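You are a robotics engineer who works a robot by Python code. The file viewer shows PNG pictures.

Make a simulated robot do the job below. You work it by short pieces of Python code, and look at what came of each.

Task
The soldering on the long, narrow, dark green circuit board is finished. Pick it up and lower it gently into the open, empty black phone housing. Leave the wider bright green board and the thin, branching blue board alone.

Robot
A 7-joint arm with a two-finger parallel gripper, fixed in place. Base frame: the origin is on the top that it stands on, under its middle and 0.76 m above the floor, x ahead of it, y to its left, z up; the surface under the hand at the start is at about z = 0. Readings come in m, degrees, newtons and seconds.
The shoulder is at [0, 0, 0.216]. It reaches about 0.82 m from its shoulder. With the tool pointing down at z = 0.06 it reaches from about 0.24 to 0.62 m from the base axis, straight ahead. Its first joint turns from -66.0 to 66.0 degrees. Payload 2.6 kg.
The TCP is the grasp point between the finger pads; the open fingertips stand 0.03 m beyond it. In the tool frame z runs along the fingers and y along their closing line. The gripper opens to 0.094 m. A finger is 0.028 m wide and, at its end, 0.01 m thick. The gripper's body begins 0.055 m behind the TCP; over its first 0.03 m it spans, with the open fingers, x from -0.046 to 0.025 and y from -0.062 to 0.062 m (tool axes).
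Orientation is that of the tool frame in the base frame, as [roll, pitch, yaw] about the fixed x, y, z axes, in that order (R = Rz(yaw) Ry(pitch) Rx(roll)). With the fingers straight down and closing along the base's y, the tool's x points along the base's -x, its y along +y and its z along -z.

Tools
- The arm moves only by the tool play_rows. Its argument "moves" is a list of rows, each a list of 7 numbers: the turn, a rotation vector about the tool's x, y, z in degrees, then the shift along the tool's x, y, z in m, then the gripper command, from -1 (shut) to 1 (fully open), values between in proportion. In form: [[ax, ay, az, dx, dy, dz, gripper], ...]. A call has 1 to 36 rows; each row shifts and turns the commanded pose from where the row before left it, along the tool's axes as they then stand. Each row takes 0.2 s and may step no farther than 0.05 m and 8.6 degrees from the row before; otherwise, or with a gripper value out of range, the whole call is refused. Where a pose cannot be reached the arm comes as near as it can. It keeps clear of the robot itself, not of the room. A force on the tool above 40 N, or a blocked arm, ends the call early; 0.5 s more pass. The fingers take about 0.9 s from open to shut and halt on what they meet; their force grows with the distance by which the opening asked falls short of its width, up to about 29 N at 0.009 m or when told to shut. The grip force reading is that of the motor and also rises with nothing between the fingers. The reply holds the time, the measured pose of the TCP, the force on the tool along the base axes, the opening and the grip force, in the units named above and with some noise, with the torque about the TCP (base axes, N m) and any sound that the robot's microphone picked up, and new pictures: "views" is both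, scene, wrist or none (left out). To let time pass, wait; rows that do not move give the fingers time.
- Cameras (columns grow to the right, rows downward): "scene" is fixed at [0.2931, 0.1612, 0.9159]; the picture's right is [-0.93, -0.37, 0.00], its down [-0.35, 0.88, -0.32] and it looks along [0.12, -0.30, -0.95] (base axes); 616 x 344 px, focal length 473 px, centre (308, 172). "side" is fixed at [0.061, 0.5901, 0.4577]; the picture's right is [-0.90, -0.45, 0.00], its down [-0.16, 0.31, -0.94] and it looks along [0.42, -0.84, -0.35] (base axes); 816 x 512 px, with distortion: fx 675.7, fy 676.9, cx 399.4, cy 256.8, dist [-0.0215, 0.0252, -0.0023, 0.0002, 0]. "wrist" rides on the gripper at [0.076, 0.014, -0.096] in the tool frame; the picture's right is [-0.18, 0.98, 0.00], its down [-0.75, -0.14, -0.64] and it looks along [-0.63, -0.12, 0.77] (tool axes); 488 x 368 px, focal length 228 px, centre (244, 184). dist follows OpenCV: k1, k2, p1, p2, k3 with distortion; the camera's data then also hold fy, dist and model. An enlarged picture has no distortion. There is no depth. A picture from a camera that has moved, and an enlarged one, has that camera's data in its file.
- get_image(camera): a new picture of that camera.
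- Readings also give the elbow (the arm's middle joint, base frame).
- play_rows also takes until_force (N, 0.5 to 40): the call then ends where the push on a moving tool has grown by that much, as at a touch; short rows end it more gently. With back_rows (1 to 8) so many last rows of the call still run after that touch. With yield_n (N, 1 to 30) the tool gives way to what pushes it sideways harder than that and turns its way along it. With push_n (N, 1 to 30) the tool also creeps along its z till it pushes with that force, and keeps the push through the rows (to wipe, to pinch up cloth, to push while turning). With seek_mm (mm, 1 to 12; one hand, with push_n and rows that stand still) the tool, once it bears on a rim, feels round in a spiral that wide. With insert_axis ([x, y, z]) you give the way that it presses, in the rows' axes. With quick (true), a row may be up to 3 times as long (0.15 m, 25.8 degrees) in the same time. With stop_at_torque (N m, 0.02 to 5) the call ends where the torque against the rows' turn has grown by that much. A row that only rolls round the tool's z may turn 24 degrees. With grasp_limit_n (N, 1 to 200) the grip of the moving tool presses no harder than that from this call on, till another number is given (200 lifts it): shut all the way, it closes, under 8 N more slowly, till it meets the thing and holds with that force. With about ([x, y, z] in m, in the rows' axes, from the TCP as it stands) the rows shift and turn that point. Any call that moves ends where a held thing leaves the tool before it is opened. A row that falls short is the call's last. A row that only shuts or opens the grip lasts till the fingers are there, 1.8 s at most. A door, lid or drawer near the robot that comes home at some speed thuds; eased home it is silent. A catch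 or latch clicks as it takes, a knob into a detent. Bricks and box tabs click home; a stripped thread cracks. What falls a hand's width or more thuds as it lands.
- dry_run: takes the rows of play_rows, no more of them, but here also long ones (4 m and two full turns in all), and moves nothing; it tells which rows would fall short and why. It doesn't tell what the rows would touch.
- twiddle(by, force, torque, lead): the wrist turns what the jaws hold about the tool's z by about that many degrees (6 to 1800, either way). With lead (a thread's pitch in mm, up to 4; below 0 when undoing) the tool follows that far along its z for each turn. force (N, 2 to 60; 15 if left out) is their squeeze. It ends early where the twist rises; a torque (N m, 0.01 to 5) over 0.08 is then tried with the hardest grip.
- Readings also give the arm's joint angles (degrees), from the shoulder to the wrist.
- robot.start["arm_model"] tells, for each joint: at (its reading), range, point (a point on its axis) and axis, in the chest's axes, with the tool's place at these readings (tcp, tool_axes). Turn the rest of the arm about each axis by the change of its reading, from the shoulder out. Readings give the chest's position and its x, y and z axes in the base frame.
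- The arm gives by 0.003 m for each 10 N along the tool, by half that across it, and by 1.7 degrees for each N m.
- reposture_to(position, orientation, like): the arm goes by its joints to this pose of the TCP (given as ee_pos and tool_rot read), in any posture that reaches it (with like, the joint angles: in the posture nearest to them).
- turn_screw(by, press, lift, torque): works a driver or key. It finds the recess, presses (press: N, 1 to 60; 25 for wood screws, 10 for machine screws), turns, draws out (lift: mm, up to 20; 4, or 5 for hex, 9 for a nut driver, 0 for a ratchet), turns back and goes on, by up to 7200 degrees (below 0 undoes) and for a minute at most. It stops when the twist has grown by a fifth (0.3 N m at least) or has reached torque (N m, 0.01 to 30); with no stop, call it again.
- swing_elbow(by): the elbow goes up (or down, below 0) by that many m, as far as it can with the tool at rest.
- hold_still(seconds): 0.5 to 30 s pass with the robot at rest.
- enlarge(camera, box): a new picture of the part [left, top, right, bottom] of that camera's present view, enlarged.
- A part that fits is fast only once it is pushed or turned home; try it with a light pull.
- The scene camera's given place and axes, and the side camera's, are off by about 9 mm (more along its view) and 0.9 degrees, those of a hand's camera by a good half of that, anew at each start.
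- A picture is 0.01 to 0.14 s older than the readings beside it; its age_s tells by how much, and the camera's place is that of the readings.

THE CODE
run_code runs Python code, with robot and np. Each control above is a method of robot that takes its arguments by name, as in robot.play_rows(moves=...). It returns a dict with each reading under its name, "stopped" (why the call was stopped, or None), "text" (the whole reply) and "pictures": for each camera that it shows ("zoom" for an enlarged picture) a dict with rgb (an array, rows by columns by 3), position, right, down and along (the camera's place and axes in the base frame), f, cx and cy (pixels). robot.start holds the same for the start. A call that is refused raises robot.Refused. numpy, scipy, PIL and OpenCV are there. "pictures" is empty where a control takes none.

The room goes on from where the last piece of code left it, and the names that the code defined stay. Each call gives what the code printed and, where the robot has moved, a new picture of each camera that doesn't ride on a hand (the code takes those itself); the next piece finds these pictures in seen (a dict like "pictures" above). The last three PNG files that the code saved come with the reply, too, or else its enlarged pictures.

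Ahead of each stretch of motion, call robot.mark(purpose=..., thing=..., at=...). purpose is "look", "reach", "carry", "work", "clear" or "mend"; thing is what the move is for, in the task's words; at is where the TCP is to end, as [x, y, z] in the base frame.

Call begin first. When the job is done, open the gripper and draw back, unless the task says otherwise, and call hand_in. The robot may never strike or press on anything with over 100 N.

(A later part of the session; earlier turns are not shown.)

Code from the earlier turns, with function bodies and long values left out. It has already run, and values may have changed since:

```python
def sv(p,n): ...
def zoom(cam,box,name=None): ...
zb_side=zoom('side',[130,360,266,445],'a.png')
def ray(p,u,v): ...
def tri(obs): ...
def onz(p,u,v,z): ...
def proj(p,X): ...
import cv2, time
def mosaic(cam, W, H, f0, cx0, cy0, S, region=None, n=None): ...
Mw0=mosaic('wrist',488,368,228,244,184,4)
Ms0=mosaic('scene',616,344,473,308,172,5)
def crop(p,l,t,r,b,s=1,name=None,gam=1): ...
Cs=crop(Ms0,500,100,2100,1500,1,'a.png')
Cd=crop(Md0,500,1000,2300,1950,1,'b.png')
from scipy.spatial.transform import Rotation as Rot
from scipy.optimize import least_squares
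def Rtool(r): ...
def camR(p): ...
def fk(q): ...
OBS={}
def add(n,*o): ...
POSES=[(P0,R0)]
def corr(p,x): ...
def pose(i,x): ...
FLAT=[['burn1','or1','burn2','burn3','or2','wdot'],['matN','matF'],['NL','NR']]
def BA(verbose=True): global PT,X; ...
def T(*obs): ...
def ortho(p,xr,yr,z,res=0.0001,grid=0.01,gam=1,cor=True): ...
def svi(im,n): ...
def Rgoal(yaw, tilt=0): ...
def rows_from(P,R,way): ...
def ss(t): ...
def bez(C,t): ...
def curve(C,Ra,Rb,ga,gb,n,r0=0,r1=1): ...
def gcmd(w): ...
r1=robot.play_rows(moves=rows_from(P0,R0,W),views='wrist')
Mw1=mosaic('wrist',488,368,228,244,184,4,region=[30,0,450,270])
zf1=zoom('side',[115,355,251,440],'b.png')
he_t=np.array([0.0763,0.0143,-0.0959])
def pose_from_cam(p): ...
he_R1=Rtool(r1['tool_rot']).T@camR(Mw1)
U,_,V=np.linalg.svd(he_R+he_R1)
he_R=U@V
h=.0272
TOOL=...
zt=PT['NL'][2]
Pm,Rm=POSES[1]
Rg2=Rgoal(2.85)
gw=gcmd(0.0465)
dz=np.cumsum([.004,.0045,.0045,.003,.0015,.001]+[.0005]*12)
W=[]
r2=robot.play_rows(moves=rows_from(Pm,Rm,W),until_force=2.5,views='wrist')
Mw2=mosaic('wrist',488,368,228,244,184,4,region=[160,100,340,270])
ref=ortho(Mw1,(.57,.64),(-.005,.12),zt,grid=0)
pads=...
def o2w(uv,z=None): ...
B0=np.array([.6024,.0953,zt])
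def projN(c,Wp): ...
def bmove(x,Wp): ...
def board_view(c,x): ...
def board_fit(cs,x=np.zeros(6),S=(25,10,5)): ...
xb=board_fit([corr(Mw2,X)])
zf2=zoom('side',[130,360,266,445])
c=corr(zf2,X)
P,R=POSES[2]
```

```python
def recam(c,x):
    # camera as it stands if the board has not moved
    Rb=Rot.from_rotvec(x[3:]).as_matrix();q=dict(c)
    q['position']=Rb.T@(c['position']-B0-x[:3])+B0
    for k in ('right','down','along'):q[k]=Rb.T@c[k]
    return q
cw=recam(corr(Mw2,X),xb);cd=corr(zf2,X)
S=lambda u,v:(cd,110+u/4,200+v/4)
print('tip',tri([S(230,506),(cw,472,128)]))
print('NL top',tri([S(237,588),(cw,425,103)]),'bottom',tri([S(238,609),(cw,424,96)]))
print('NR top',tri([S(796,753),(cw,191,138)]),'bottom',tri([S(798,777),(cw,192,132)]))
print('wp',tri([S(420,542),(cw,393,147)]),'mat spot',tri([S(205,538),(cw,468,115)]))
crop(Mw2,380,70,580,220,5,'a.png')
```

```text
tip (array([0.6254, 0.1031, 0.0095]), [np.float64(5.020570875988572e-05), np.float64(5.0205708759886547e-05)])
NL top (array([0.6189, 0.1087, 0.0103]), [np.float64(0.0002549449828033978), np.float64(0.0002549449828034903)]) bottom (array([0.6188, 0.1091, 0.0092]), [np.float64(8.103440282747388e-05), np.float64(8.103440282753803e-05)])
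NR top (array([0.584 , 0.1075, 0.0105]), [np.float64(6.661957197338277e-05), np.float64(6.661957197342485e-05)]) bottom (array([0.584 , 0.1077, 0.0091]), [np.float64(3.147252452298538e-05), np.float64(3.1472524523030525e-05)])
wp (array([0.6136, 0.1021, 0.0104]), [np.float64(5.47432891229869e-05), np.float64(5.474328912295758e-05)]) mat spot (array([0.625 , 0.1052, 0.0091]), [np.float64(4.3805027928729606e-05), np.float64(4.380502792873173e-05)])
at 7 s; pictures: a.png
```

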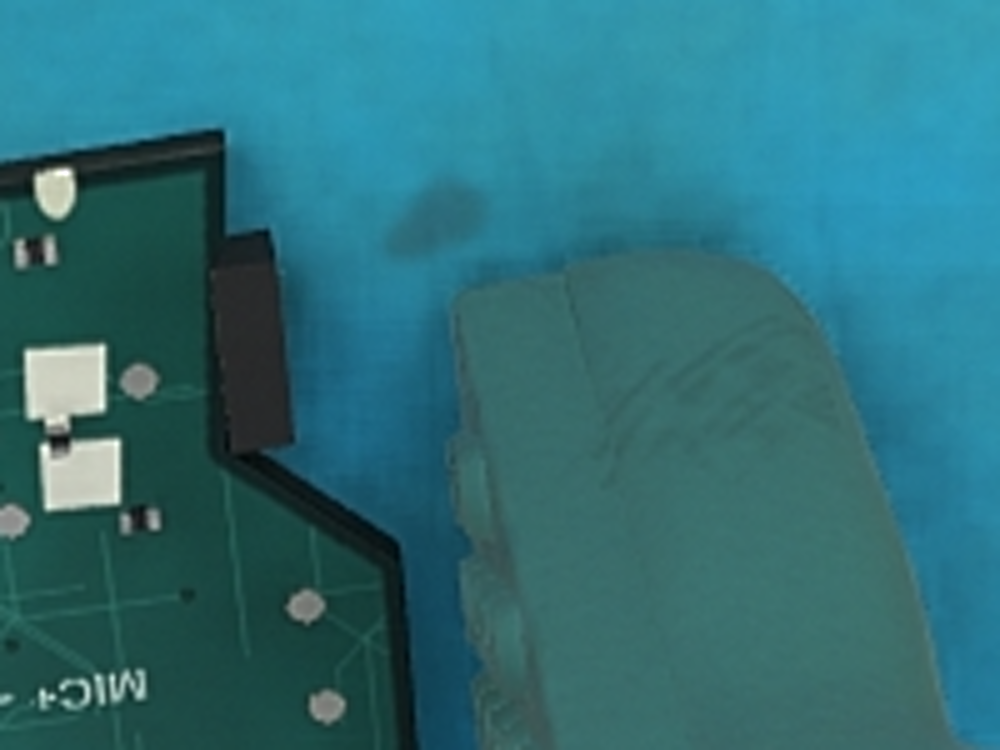

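```python
robot.mark(purpose='reach',thing='long, narrow, dark green circuit board',at=[0.6027,0.0895,0.0398])
r3=robot.play_rows(moves=[[0,0,0,0,0,0.0005,gw],[0,0,0,0,0,0,-1]],grasp_limit_n=10,views='wrist');print(r3['text'])
Mw3=mosaic('wrist',488,368,228,244,184,4,region=[160,100,340,270]);Mw3['cam']='wrist';Mw3['pose']=3
POSES[3:]=[pose_from_cam(Mw3)];print(POSES[3][0])
xb3=board_fit([corr(Mw3,X)])
zf3=zoom('side',[130,360,266,445],'a.png');zf3['cam']='side';sv(Mw3,'b.png')
```

```text
clock: 8.6
ee_pos: [0.6028, 0.0895, 0.0406]
tool_rot: [-179.9, 0.0, 93.0]
force: [-0.2, -0.8, 2.8]
wrist_torque: [-0.01, 0.04, 0.0]
gripper_width: 0.0407
grip_force: 7.8
joint angles: [-11.3, 71.2, -10.0, 33.5, -16.9, 90.4, 65.9]
elbow: [0.2973, 0.0533, 0.2883]
joints allow a turn about the tool's z of: [110.0, -240.0]
chest position: [-0.0002, 0.0004, 0.2162]
chest axes: [[1.0, 0.0, 0.0], [0.0, 1.0, 0.0], [0.0, 0.0, 1.0]]
[0.6032 0.0902 0.0399]
n 35 rms 0.09875935260665228 shift [ 0.0005  0.0011 -0.0004] rot [ 0.1174  0.0218 -0.7169]
side {'position': array([0.061 , 0.5901, 0.4577]), 'right': array([-0.8954, -0.4452,  0.    ]), 'down': array([-0.1554,  0.3126, -0.9371]), 'along': array([ 0.4172, -0.8391, -0.3491]), 'f': 4010.1, 'cx': 1608.2, 'cy': -613.1, 'age_s': 0.106} (510, 816, 3)
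at 9 s; pictures: scene, side, a.png, b.png
```

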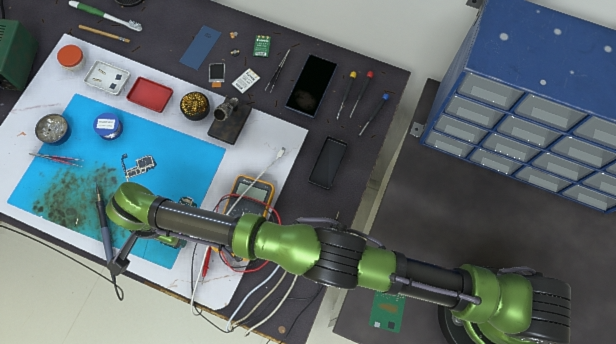

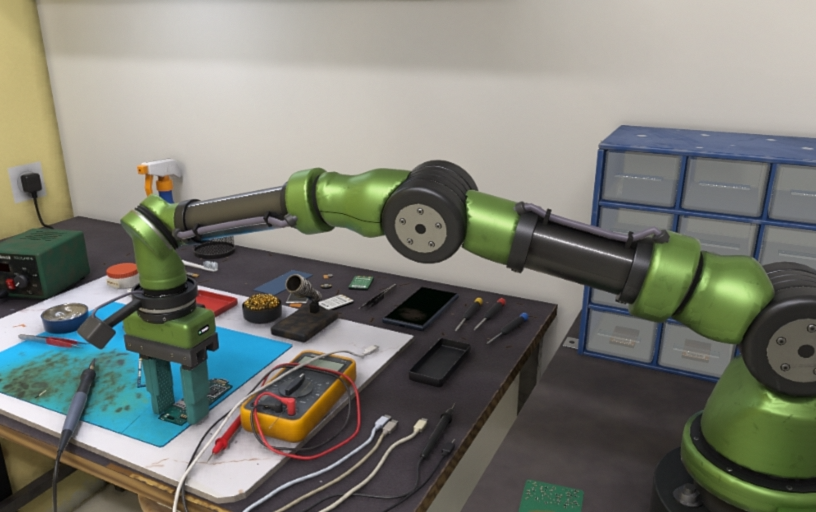

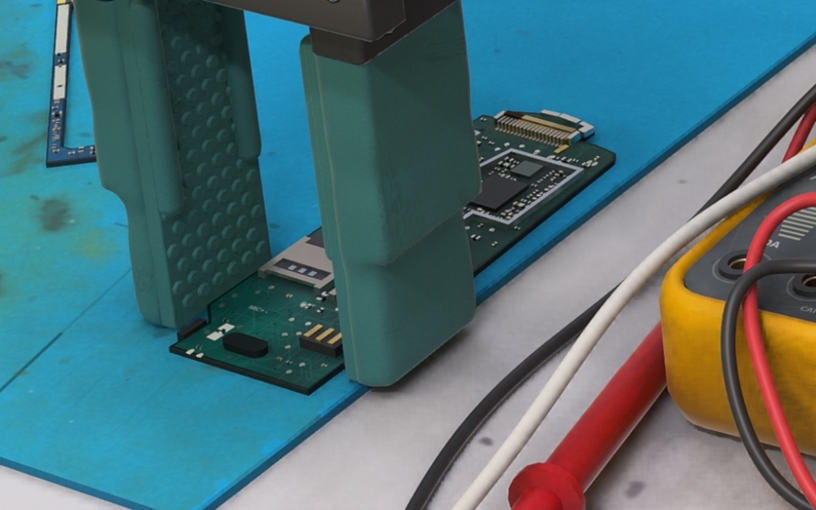

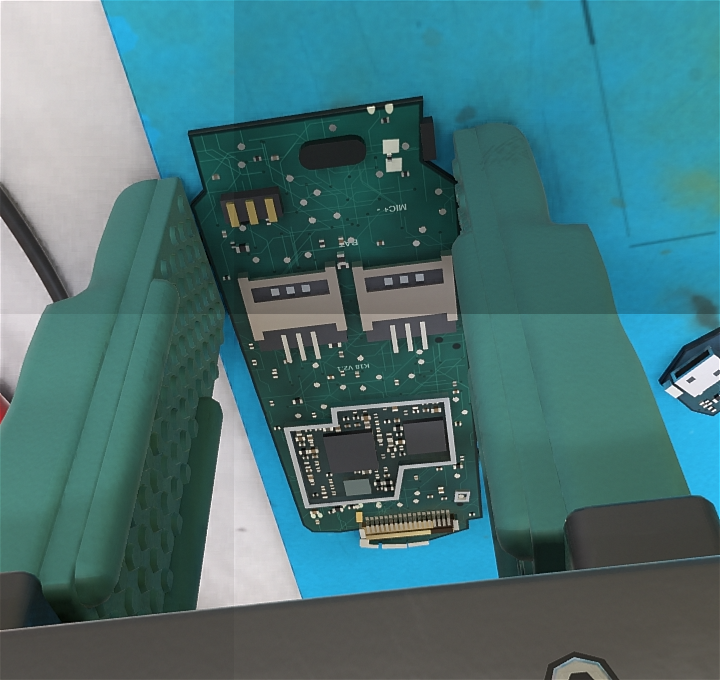

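```python
def board_in_tool(M,x):
    P,R=pose(M['pose'],X);return R.T@(B0+x[:3]-P),R.T@Rot.from_rotvec(x[3:]).as_matrix()
bt3,bR3=board_in_tool(Mw3,xb3);print(bt3)
def guess(P,R,bt,bR): return np.r_[P+R@bt-B0,Rot.from_matrix(R@bR).as_rotvec()]
robot.mark(purpose='carry',thing='long, narrow, dark green circuit board',at=[0.3795,-0.141,0.046])
dz=np.diff([0]+[0.025*ss(i/6) for i in range(1,7)])
r4=robot.play_rows(moves=[[0,0,0,0,0,-float(d),-1] for d in dz],views='wrist');print(r4['text'])
Mw4=mosaic('wrist',488,368,228,244,184,4,region=[160,100,340,270]);Mw4['cam']='wrist';Mw4['pose']=4
POSES[4:]=[pose_from_cam(Mw4)];print(POSES[4][0])
xb4=board_fit([corr(Mw4,X)],guess(*POSES[4],bt3,bR3))
bt4,bR4=board_in_tool(Mw4,xb4);print(bt4,Rot.from_matrix(bR4@bR3.T).as_rotvec(degrees=True))
zf4=zoom('side',[130,345,266,430],'a.png');zf4['cam']='side';sv(Mw4,'b.png')
```

```text
[0.0062 0.     0.0297]
clock: 10.1
ee_pos: [0.603, 0.0897, 0.0663]
tool_rot: [-179.9, 0.0, 93.0]
force: [-0.5, 0.4, 0.0]
wrist_torque: [-0.01, -0.02, -0.03]
gripper_width: 0.0412
grip_force: 9.3
joint angles: [-11.4, 70.1, -10.7, 31.1, -18.3, 94.9, 64.2]
elbow: [0.2952, 0.0522, 0.2954]
joints allow a turn about the tool's z of: [110.0, -240.0]
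chest position: [-0.0002, 0.0004, 0.2162]
chest axes: [[1.0, 0.0, 0.0], [0.0, 1.0, 0.0], [0.0, 0.0, 1.0]]
[0.6039 0.0907 0.0656]
n 35 rms 0.1658862543313754 shift [0.001  0.0022 0.0256] rot [16.4187  0.1731 -2.4249]
[ 0.0069 -0.0001  0.0295] [-0.8395 16.2874  1.7886]
side {'position': array([0.061 , 0.5901, 0.4577]), 'right': array([-0.8954, -0.4452,  0.    ]), 'down': array([-0.1554,  0.3126, -0.9371]), 'along': array([ 0.4172, -0.8391, -0.3491]), 'f': 4017.8, 'cx': 1610.3, 'cy': -525.2, 'age_s': 0.076} (510, 816, 3)
at 10 s; pictures: scene, side, a.png, b.png
```

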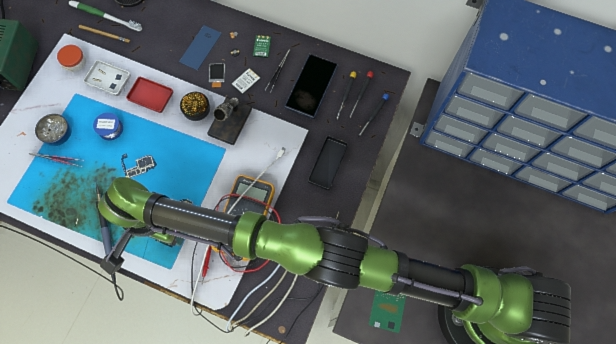

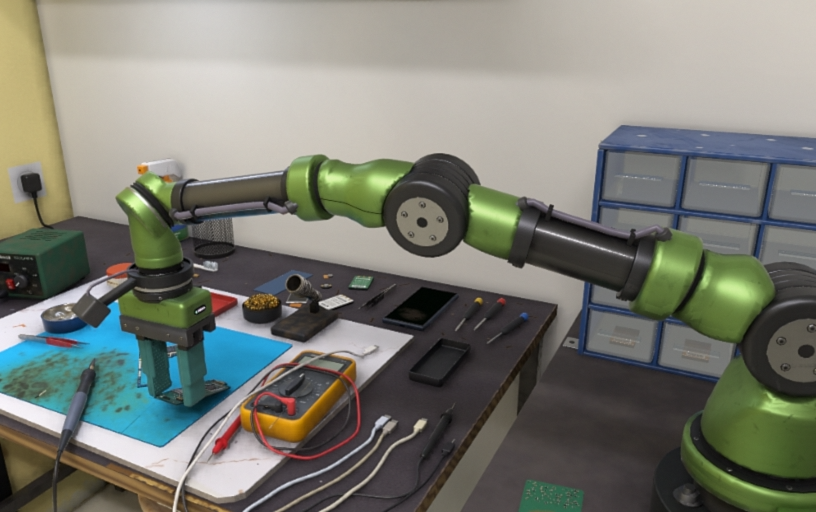

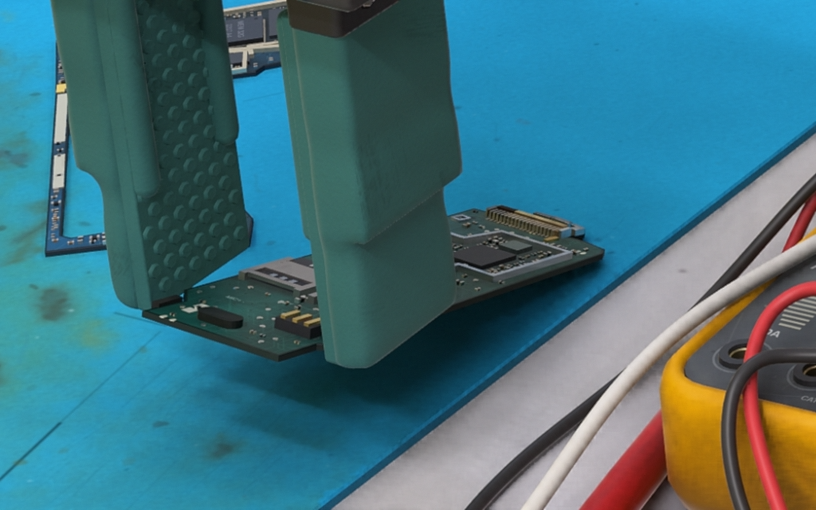

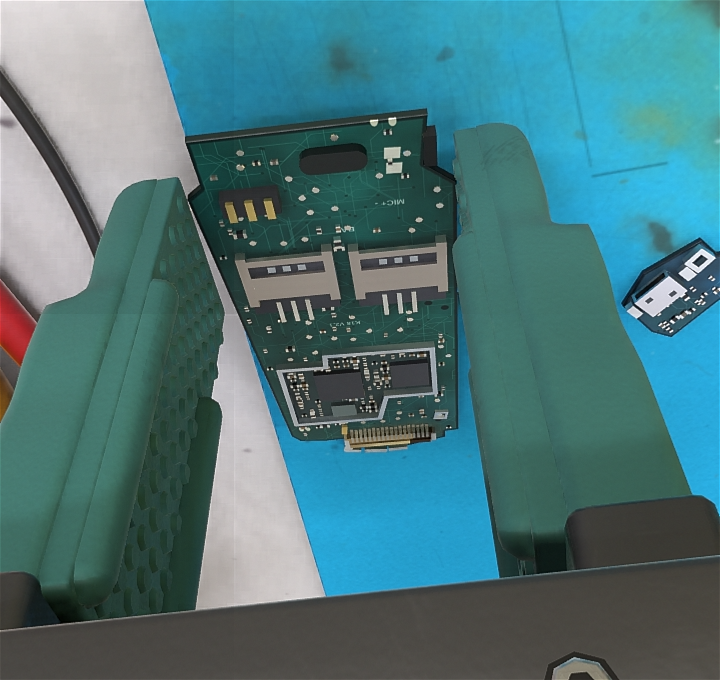

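```python
w=dict(r4['pictures']['wrist']);w['cam']='wrist';w['pose']=4
g=robot.get_image(camera='wrist')['pictures']['wrist']
svi(np.hstack([crop(p,190,110,300,230,6)['rgb'] for p in (w,g)]),'a.png')
f=ref.astype(float)
for v in range(200,1011,40):
    row=f[v-2:v+3,:,2].mean(0)
    l=120+np.argmax(row[120:]<100);r=np.max(np.where(row[:int(535+(v-200)*.072)]<100))
    print('y %.0f  xl %.1f xr %.1f  w %.1f c %.2f'%(v/10-5,640-l/10,640-(r+1)/10,(r+1-l)/10,640-(l+r+1)/20))
OUT=np.array([(846,183),(876,180),(876,150),(963,118),(1040,108),(1100,122),(1110,135),(1110,175),(1145,171),(1210,179),(1224,205),(1236,430),(1283,1005),(1256,1028),(1259,1124),(912,1138),(916,1035),(869,998)],float)-[700,0]
M=cv2.moments(OUT.astype('f4'));print('centroid',o2w([M['m10']/M['m00'],M['m01']/M['m00']]),M['m00']/100)
```

```text
y 15  xl 625.4 xr 587.8  w 37.6 c 606.60
y 19  xl 625.3 xr 587.3  w 38.0 c 606.30
y 23  xl 625.2 xr 587.0  w 38.2 c 606.10
y 27  xl 625.1 xr 586.7  w 38.4 c 605.90
y 31  xl 625.0 xr 586.4  w 38.6 c 605.70
y 35  xl 624.9 xr 586.1  w 38.8 c 605.50
y 39  xl 624.7 xr 585.8  w 38.9 c 605.25
y 43  xl 624.7 xr 585.5  w 39.2 c 605.10
y 47  xl 624.5 xr 585.2  w 39.3 c 604.85
y 51  xl 624.4 xr 584.9  w 39.5 c 604.65
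y 55  xl 624.3 xr 584.6  w 39.7 c 604.45
y 59  xl 624.2 xr 584.2  w 40.0 c 604.20
y 63  xl 624.1 xr 584.0  w 40.1 c 604.05
y 67  xl 624.0 xr 583.7  w 40.3 c 603.85
y 71  xl 623.9 xr 583.4  w 40.5 c 603.65
y 75  xl 623.8 xr 583.2  w 40.6 c 603.50
y 79  xl 623.7 xr 582.9  w 40.8 c 603.30
y 83  xl 623.6 xr 582.6  w 41.0 c 603.10
y 87  xl 623.5 xr 582.3  w 41.2 c 602.90
y 91  xl 623.4 xr 582.0  w 41.4 c 602.70
y 95  xl 623.3 xr 581.7  w 41.6 c 602.50
centroid [[0.6044 0.0587 0.0106]] 3820.46
at 10 s; pictures: a.png
```

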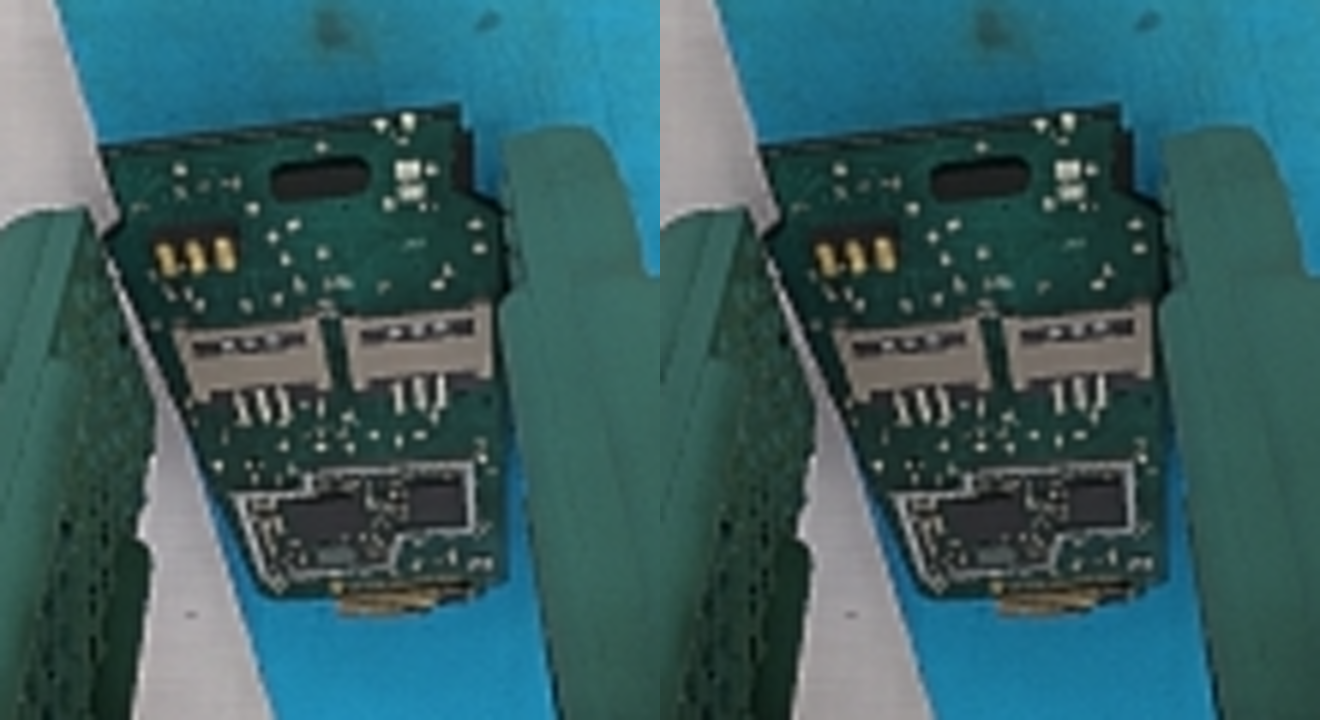

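```python
robot.mark(purpose='mend',thing='long, narrow, dark green circuit board',at=[0.6028,0.0895,0.0403])
dz=[.003,.005,.005,.005,.0035,.0015,.001]+[.0005]*5
r5=robot.play_rows(moves=[[0,0,0,0,0,d,-1] for d in dz],until_force=2,views='wrist');print(r5['text'])
def wshot(region=[160,100,340,270],S=4):
    M=mosaic('wrist',488,368,228,244,184,S,region=region);M['cam']='wrist';M['pose']=len(POSES);POSES.append(pose_from_cam(M));print('pose',POSES[-1][0]);return M
Mw5=wshot();xb5=board_fit([corr(Mw5,X)],guess(*POSES[-1],bt3,bR3)+[0,0,0,0,0,-.025])
bt5,bR5=board_in_tool(Mw5,xb5);print(bt5)
sv(Mw5,'a.png');z=zoom('side',[130,360,266,445],'b.png')
```

```text
clock: 12.7
ee_pos: [0.6025, 0.0911, 0.04]
tool_rot: [-179.9, 0.0, 93.0]
force: [0.6, 0.1, 0.7]
wrist_torque: [0.01, 0.01, 0.01]
gripper_width: 0.0407
grip_force: 8.3
joint angles: [-11.4, 71.1, -10.2, 33.7, -16.8, 90.2, 66.0]
elbow: [0.2995, 0.0554, 0.2916]
joints allow a turn about the tool's z of: [110.0, -250.0]
chest position: [-0.0002, 0.0004, 0.2162]
chest axes: [[1.0, 0.0, 0.0], [0.0, 1.0, 0.0], [0.0, 0.0, 1.0]]
stopped in row 11: the force on the tool changed by as much as was asked; the commanded pose now lies on the row's line, as far along as the tool got
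pose [0.6021 0.0906 0.0403]
n 35 rms 0.10975736050567143 shift [-0.0007  0.0031  0.    ] rot [ 0.0755  0.03   -0.6366]
[0.0079 0.0001 0.0297]
side {'position': array([0.061 , 0.5901, 0.4577]), 'right': array([-0.8954, -0.4452,  0.    ]), 'down': array([-0.1554,  0.3126, -0.9371]), 'along': array([ 0.4172, -0.8391, -0.3491]), 'f': 4010.1, 'cx': 1608.2, 'cy': -613.1, 'age_s': 0.101} (510, 816, 3)
at 13 s; pictures: scene, side, a.png, b.png
```

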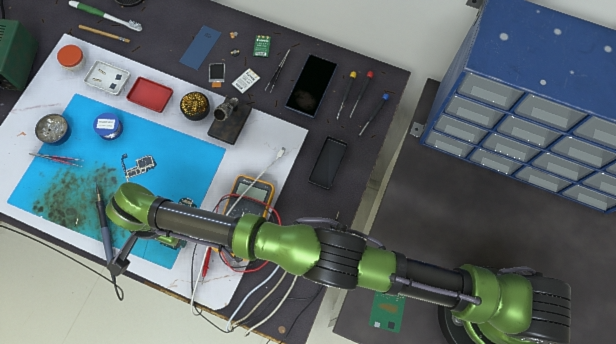

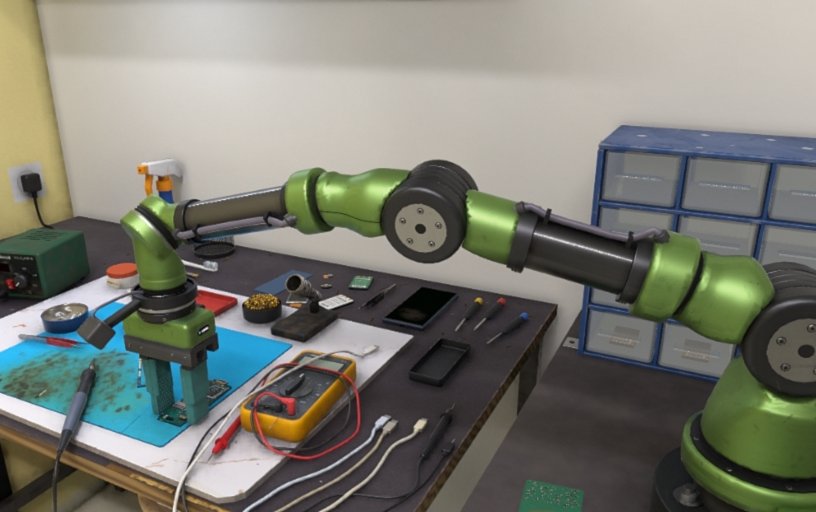

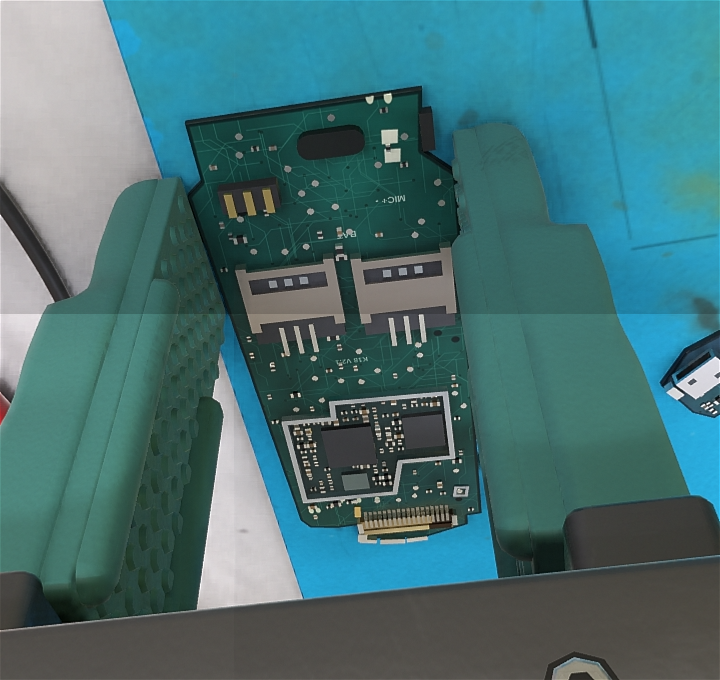

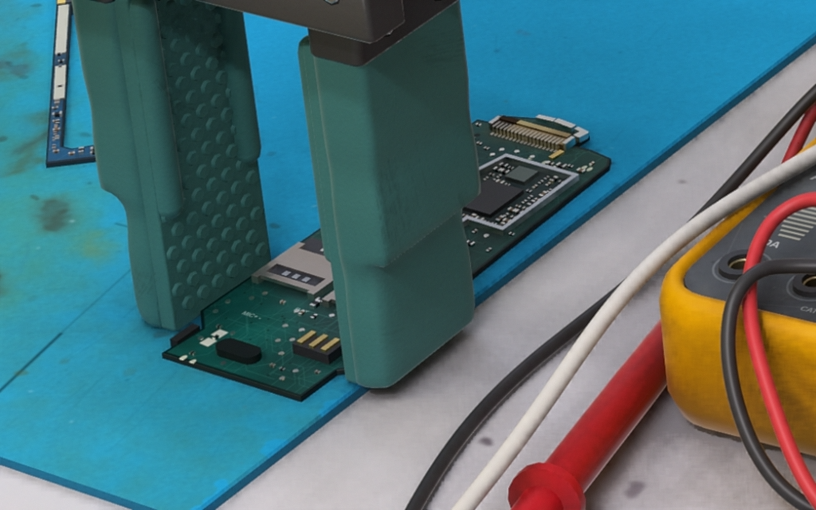

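```python
robot.mark(purpose='mend',thing='long, narrow, dark green circuit board',at=[0.6038,0.0492,0.0403])
g45=gcmd(0.0452);n=6
rows=[[0,0,0,0,0,0,g45]]
hz=[0,-.0015,-.002,-.002,-.0015,-.0006,0]
for i in range(n):
    du=float(ss((i+1)/n)-ss(i/n));rows.append([0,0,.7*du,-.0414*du,-.00025*du,hz[i+1]-hz[i],g45])
r6=robot.play_rows(moves=rows,views='wrist');print(r6['text'])
Mw6=wshot([150,20,340,230]);xb6=board_fit([corr(Mw6,X)],xb5)
bt6,bR6=board_in_tool(Mw6,xb6);print(bt6)
COM=np.array([.6044,.0587,zt]);print('com in tool',bt6+bR6@(COM-B0), bt5+bR5@(np.array([.6027,.09,zt])-B0))
sv(Mw6,'a.png');z=zoom('side',[130,360,266,445],'b.png')
```

```text
clock: 15.0
ee_pos: [0.6029, 0.0478, 0.0404]
tool_rot: [179.9, 0.0, 92.1]
force: [0.2, -0.2, -0.2]
wrist_torque: [0.02, 0.04, 0.0]
gripper_width: 0.0457
grip_force: 0.1
joint angles: [-7.8, 69.5, -10.1, 37.0, -15.9, 88.1, 63.5]
elbow: [0.2996, 0.0376, 0.2982]
joints allow a turn about the tool's z of: [120.0, -240.0]
chest position: [-0.0002, 0.0004, 0.2162]
chest axes: [[1.0, 0.0, 0.0], [0.0, 1.0, 0.0], [0.0, 0.0, 1.0]]
pose [0.6038 0.0484 0.041 ]
n 35 rms 0.13442740193473568 shift [0.0002 0.0024 0.0005] rot [ 0.0404  0.0911 -0.9014]
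[0.0493 0.0005 0.0298]
com in tool [0.0126 0.0007 0.0299] [0.0026 0.     0.0297]
side {'position': array([0.061 , 0.5901, 0.4577]), 'right': array([-0.8954, -0.4452,  0.    ]), 'down': array([-0.1554,  0.3126, -0.9371]), 'along': array([ 0.4172, -0.8391, -0.3491]), 'f': 4010.1, 'cx': 1608.2, 'cy': -613.1, 'age_s': 0.073} (510, 816, 3)
at 15 s; pictures: scene, side, a.png, b.png
```

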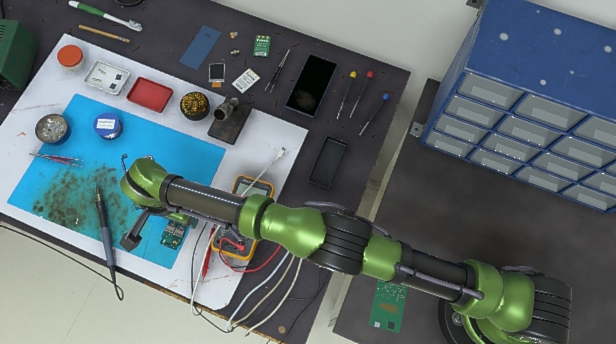

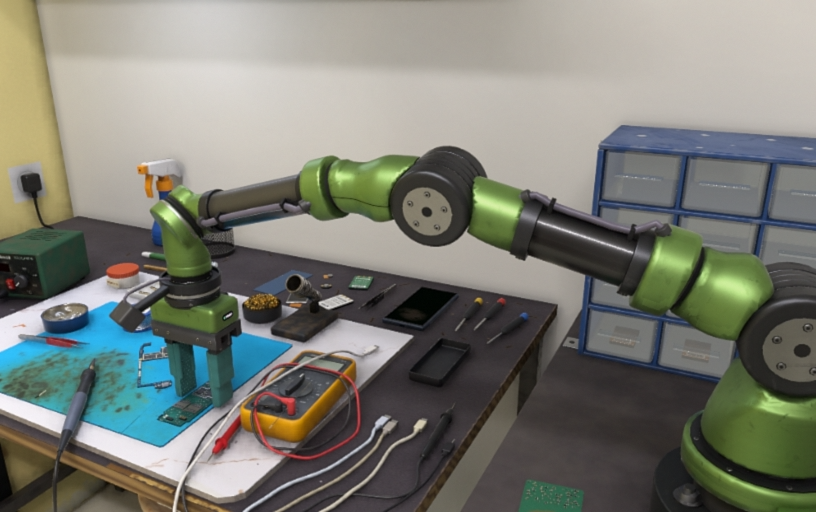

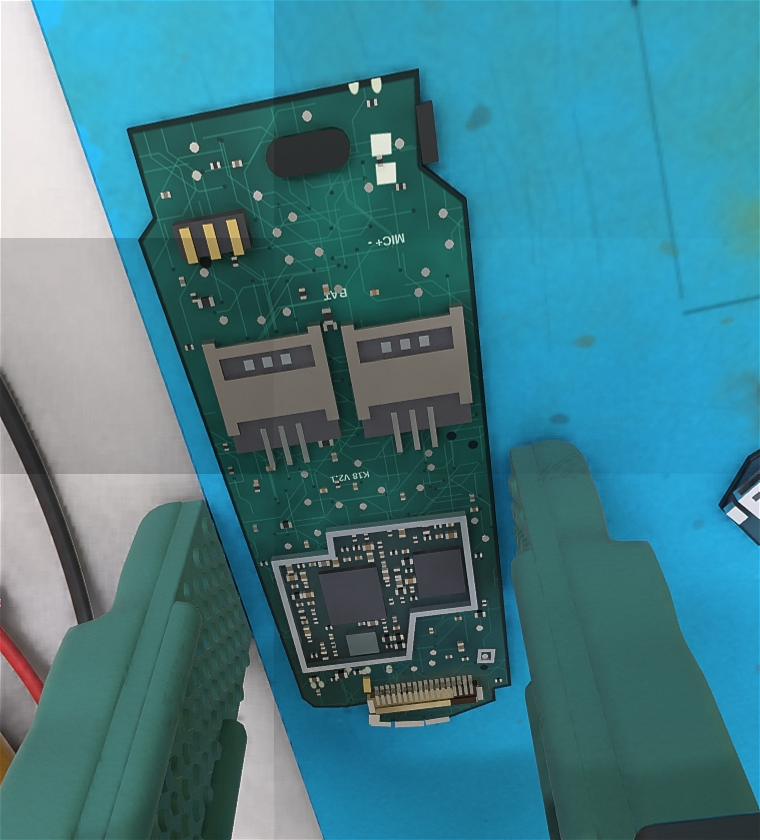

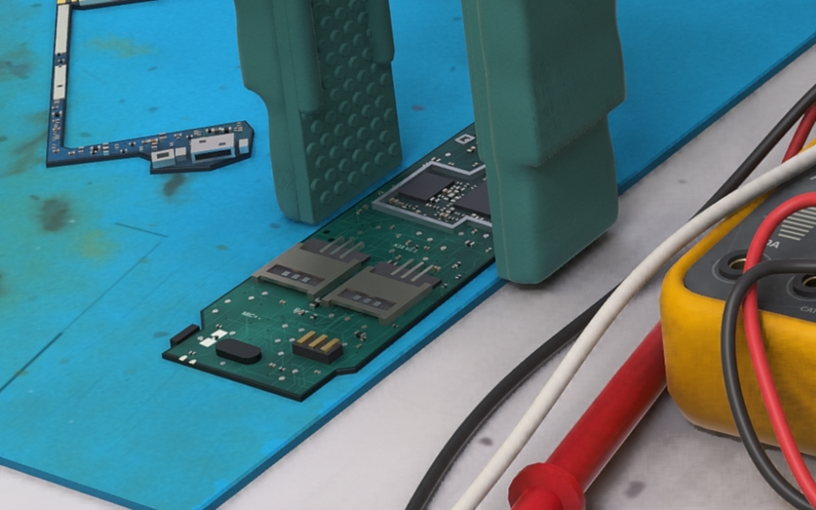

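```python
robot.mark(purpose='mend',thing='long, narrow, dark green circuit board',at=[0.6038,0.0492,0.0403])
r7=robot.play_rows(moves=[[0,0,0,0.001,0.0006,0.0003,g45],[0,0,0,0,0,0,-1]],grasp_limit_n=16,views='wrist');print(r7['text'])
Mw7=wshot([150,20,340,230]);xb7=board_fit([corr(Mw7,X)],xb6)
bt7,bR7=board_in_tool(Mw7,xb7);print('com in tool',bt7+bR7@(COM-B0))
sv(Mw7,'a.png');z=zoom('side',[130,360,266,445],'b.png')
```

```text
clock: 16.4
ee_pos: [0.605, 0.0493, 0.0407]
tool_rot: [179.9, 0.0, 92.0]
force: [0.1, -0.7, -0.2]
wrist_torque: [-0.01, 0.01, -0.02]
gripper_width: 0.039
grip_force: 14.2
joint angles: [-7.9, 69.7, -10.2, 36.5, -16.0, 88.4, 63.7]
elbow: [0.2996, 0.0374, 0.2993]
joints allow a turn about the tool's z of: [120.0, -240.0]
chest position: [-0.0002, 0.0004, 0.2162]
chest axes: [[1.0, 0.0, 0.0], [0.0, 1.0, 0.0], [0.0, 0.0, 1.0]]
pose [0.6046 0.0499 0.0404]
n 35 rms 0.13428742005435526 shift [ 0.0006  0.0026 -0.    ] rot [ 0.016   0.0036 -1.0594]
com in tool [0.0114 0.     0.0298]
side {'position': array([0.061 , 0.5901, 0.4577]), 'right': array([-0.8954, -0.4452,  0.    ]), 'down': array([-0.1554,  0.3126, -0.9371]), 'along': array([ 0.4172, -0.8391, -0.3491]), 'f': 4010.1, 'cx': 1608.2, 'cy': -613.1, 'age_s': 0.075} (510, 816, 3)
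at 16 s; pictures: scene, side, a.png, b.png
```

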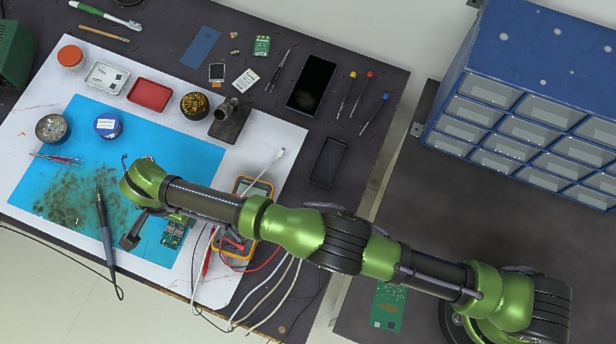

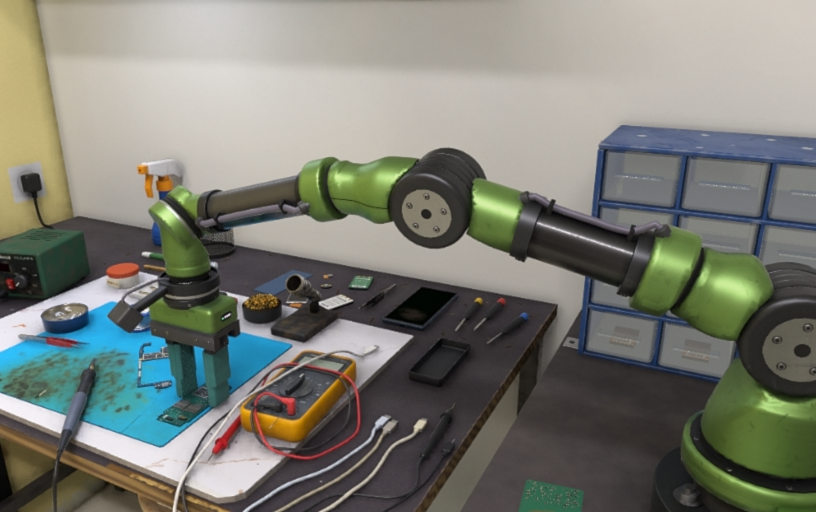

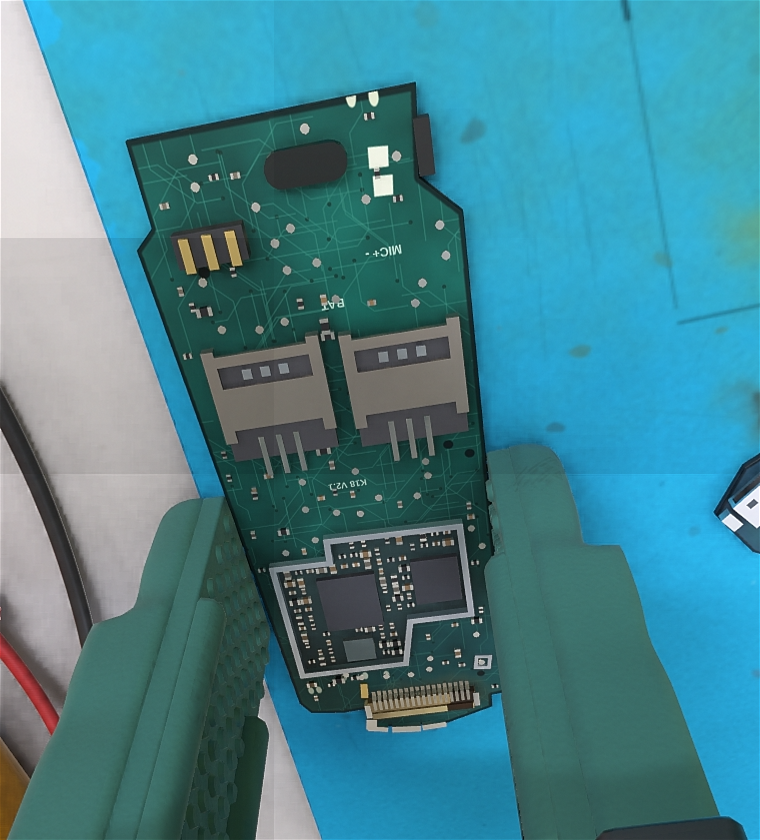

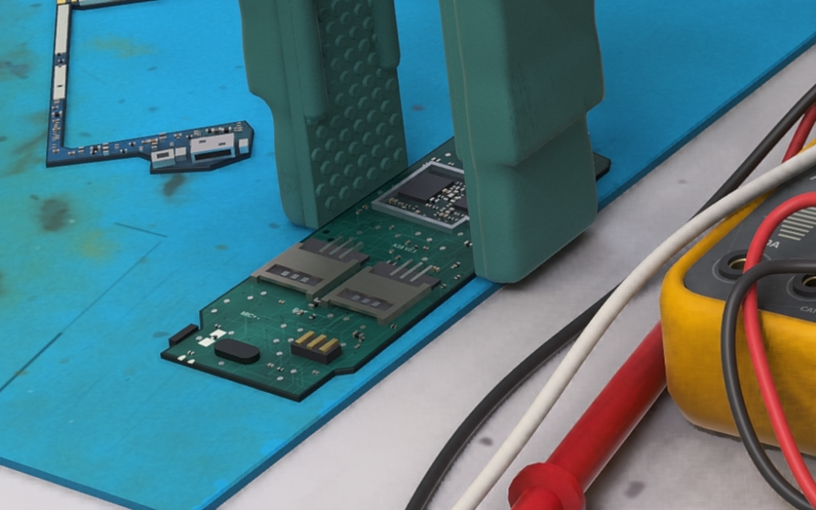

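```python
robot.mark(purpose='carry',thing='long, narrow, dark green circuit board',at=[0.3795,-0.180,0.045])
dz=np.diff([0]+[0.02*ss(i/5) for i in range(1,6)])
r8=robot.play_rows(moves=[[0,0,0,0,0,-float(d),-1] for d in dz],views='wrist');print(r8['text'])
Mw8=wshot([150,20,340,230]);xb8=board_fit([corr(Mw8,X)],guess(*POSES[-1],bt7,bR7))
bt8,bR8=board_in_tool(Mw8,xb8);print('com in tool',bt8+bR8@(COM-B0),Rot.from_matrix(bR8@bR7.T).as_rotvec(degrees=True))
sv(Mw8,'a.png');z=zoom('side',[130,345,266,430],'b.png')
```

```text
clock: 17.7
ee_pos: [0.6031, 0.0477, 0.062]
tool_rot: [179.9, 0.0, 92.0]
force: [-0.1, -0.7, 0.2]
wrist_torque: [-0.02, 0.01, 0.01]
gripper_width: 0.039
grip_force: 0.1
joint angles: [-7.9, 67.8, -10.6, 36.4, -16.8, 90.9, 62.4]
elbow: [0.2957, 0.0362, 0.305]
joints allow a turn about the tool's z of: [120.0, -240.0]
chest position: [-0.0002, 0.0004, 0.2162]
chest axes: [[1.0, 0.0, 0.0], [0.0, 1.0, 0.0], [0.0, 0.0, 1.0]]
pose [0.6026 0.0485 0.0624]
Traceback (most recent call last):
  File "code21", line 4, in <module>
    Mw8=wshot([150,20,340,230]);xb8=board_fit([corr(Mw8,X)],guess(*POSES[-1],bt7,bR7))
                                    ~~~~~~~~~^^^^^^^^^^^^^^^^^^^^^^^^^^^^^^^^^^^^^^^^^
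  File "code13", line 29, in board_fit
    r=least_squares(lambda y:np.concatenate([(projN(c,bmove(y,w))-q).ravel() for c,w,q in ob]),x,loss='soft_l1',f_scale=.5,x_scale=.001);x=r.x
  File "code13", line 29, in <lambda>
    r=least_squares(lambda y:np.concatenate([(projN(c,bmove(y,w))-q).ravel() for c,w,q in ob]),x,loss='soft_l1',f_scale=.5,x_scale=.001);x=r.x
                             ~~~~~~~~~~~~~~^^^^^^^^^^^^^^^^^^^^^^^^^^^^^^^^^^^^^^^^^^^^^^^^^^^
ValueError: need at least one array to concatenate
at 18 s; pictures: scene, side, 172_zoom.png, 173_zoom.png, 174_zoom.png
```

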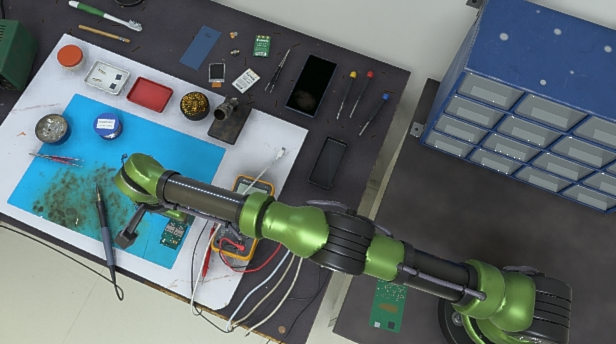

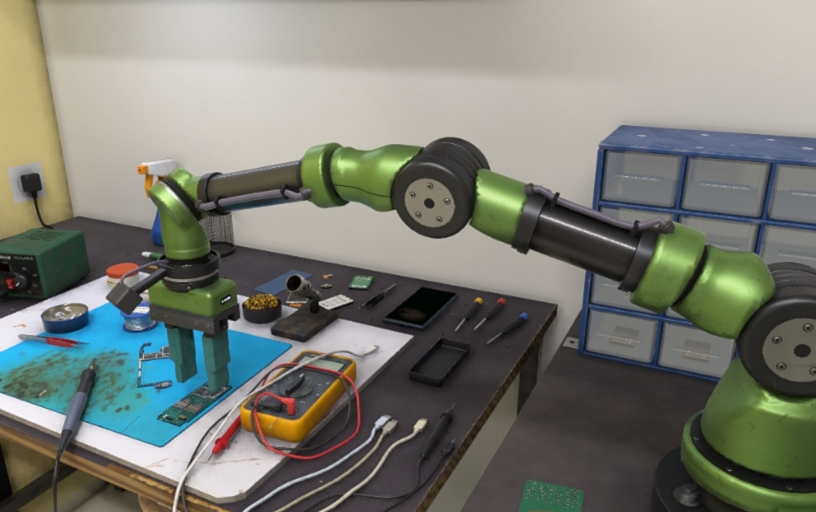

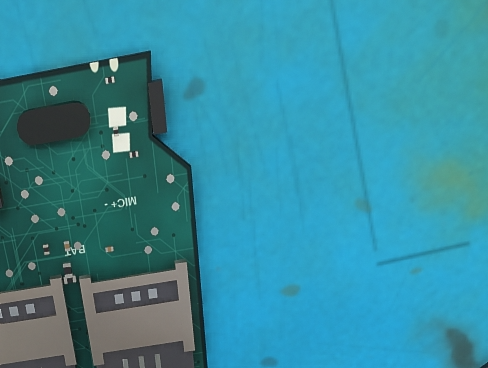

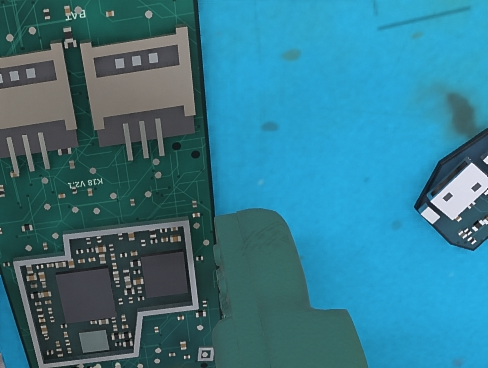

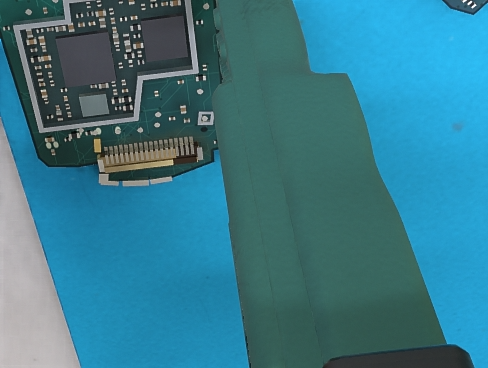

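```python
print(r8['stopped'],[k for k in r8])
xb8=board_fit([corr(Mw8,X)],xb7)
bt8,bR8=board_in_tool(Mw8,xb8);print('com in tool',bt8+bR8@(COM-B0),Rot.from_matrix(bR8@bR7.T).as_rotvec(degrees=True))
z7=z;z8=zoom('side',[130,360,266,445],'b.png');sv(Mw8,'a.png')
svi(np.hstack([crop(p,240,120,440,280,4)['rgb'] for p in (z7,z8)]),'c.png')
```

```text
None ['stopped', 'text', 'clock', 'ee_pos', 'tool_rot', 'force', 'wrist_torque', 'gripper_width', 'grip_force', 'joint angles', 'elbow', "joints allow a turn about the tool's z of", 'chest position', 'chest axes', 'pictures']
n 35 rms 0.2912514849641201 shift [0.     0.002  0.0016] rot [ 0.1663 -0.0128 -1.4887]
com in tool [0.0122 0.0013 0.0503] [-0.0603  0.0774  0.4583]
side {'position': array([0.061 , 0.5901, 0.4577]), 'right': array([-0.8954, -0.4452,  0.    ]), 'down': array([-0.1554,  0.3126, -0.9371]), 'along': array([ 0.4172, -0.8391, -0.3491]), 'f': 4010.1, 'cx': 1608.2, 'cy': -613.1, 'age_s': 0.065} (510, 816, 3)
at 19 s; pictures: b.png, a.png, c.png
```

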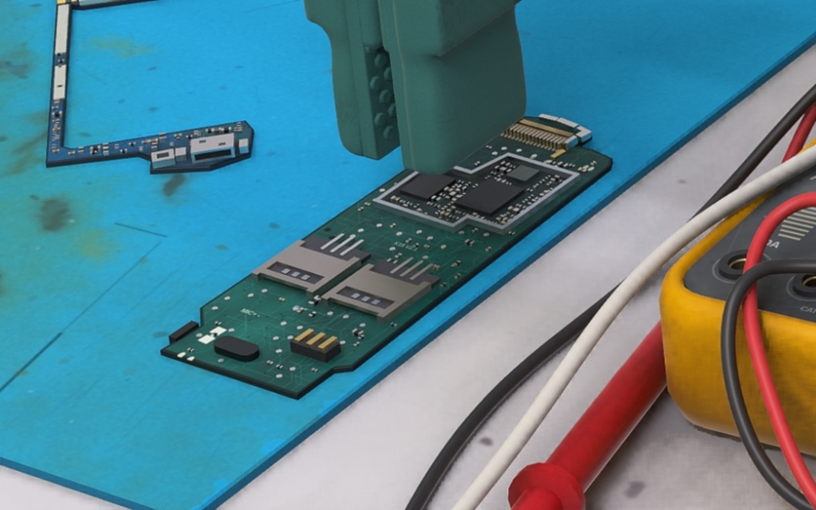

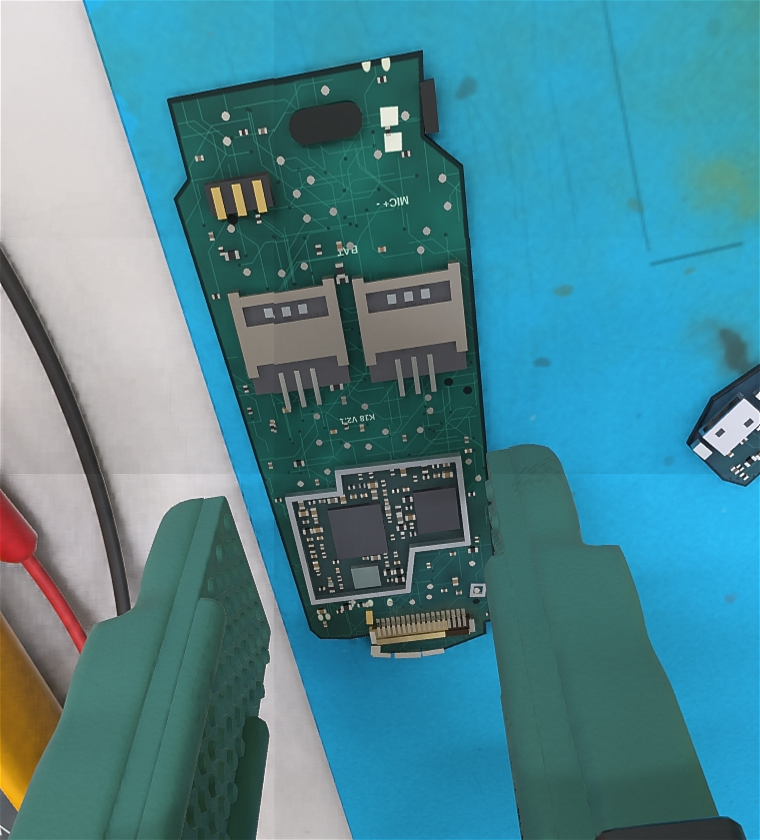

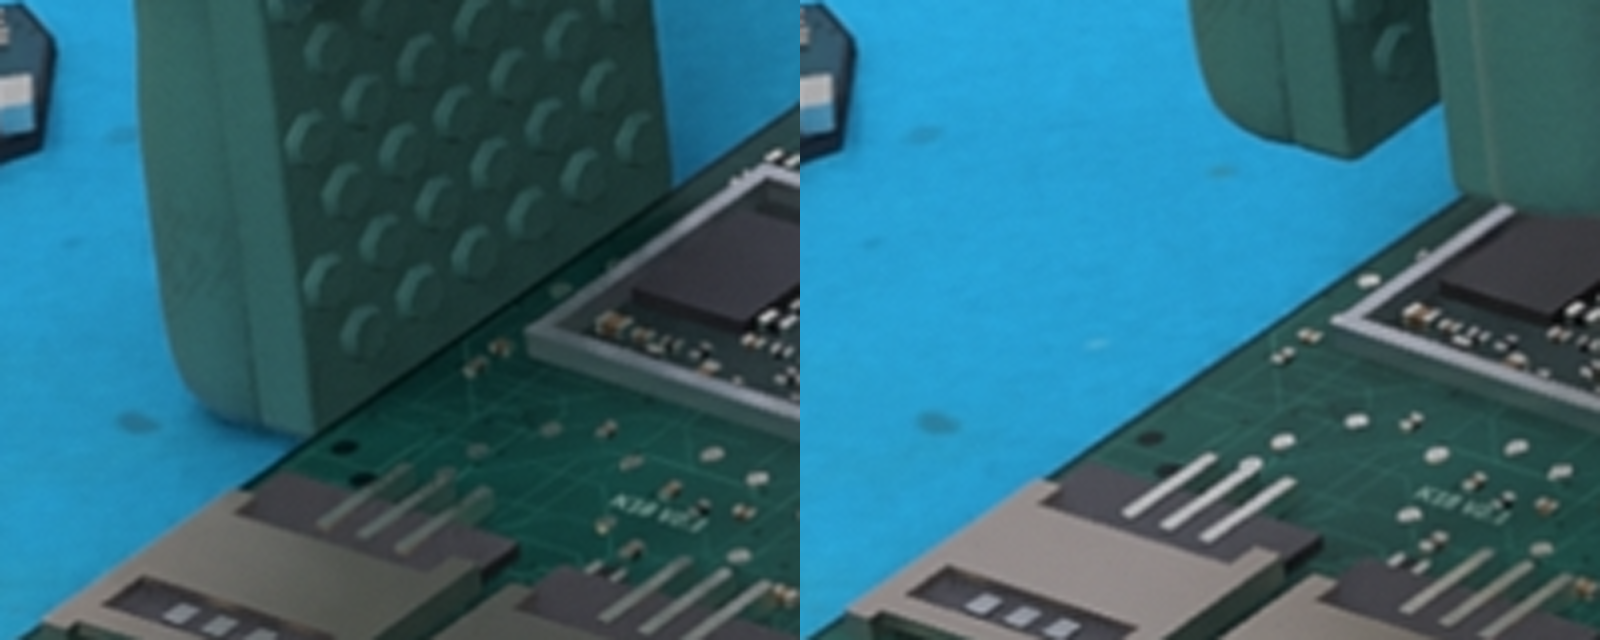

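```python
Mw9=wshot([150,20,340,230]);xb9=board_fit([corr(Mw9,X)],xb8)
bt9,bR9=board_in_tool(Mw9,xb9);print('com in tool',bt9+bR9@(COM-B0),Rot.from_matrix(bR9@bR7.T).as_rotvec(degrees=True))
z7['cam']=z8['cam']='side'
# board's place on the mat from the fixed side camera
def flat_fit(p,x):
    x=board_fit([corr(p,X)],x,S=(25,10,5));c=corr(p,X);Wp=o2w(pads);uv=projN(c,bmove(x,Wp))
    r=least_squares(lambda y:(projN(c,bmove(np.array([y[0],y[1],0,0,0,y[2]]),Wp))-uv).ravel(),[0,0,0],x_scale=.001)
    y=r.x;print('flat: com',bmove(np.array([y[0],y[1],0,0,0,y[2]]),COM),np.degrees(y[2]),np.abs(r.fun).max())
for p in (z7,z8): flat_fit(p,xb7)
svi(np.hstack([crop(Mw7,170,400,330,600,5,gam=.6)['rgb'],crop(Mw7,430,400,590,600,5,gam=.6)['rgb']]),'a.png')
zz=zoom('side',[150,340,286,425]);crop(zz,180,130,440,320,4,'b.png',gam=.7)
sv(Mw9,'c.png')
```

```text
pose [0.603  0.0484 0.0598]
n 31 rms 0.15022931479782747 shift [-0.0002  0.0019 -0.0003] rot [ 0.2489  0.1515 -1.5967]
com in tool [0.0121 0.0006 0.0497] [0.007  0.1503 0.5663]
n 29 rms 0.2262255997808062 shift [-0.0019  0.0041  0.0013] rot [ 0.0726  0.0914 -0.9904]
flat: com [0.6033 0.0613 0.0106] -1.0867762181291607 0.3461032214941042
n 33 rms 0.18738203150310784 shift [-0.0011  0.0033  0.0012] rot [ 0.0657  0.0872 -1.5407]
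flat: com [0.6037 0.0606 0.0106] -1.6294879943276168 0.3187407886243818
side {'position': array([0.061 , 0.5901, 0.4577]), 'right': array([-0.8954, -0.4452,  0.    ]), 'down': array([-0.1554,  0.3126, -0.9371]), 'along': array([ 0.4172, -0.8391, -0.3491]), 'f': 4017.8, 'cx': 1490.5, 'cy': -495.0, 'age_s': 0.065} (510, 816, 3)
at 19 s; pictures: a.png, b.png, c.png
```

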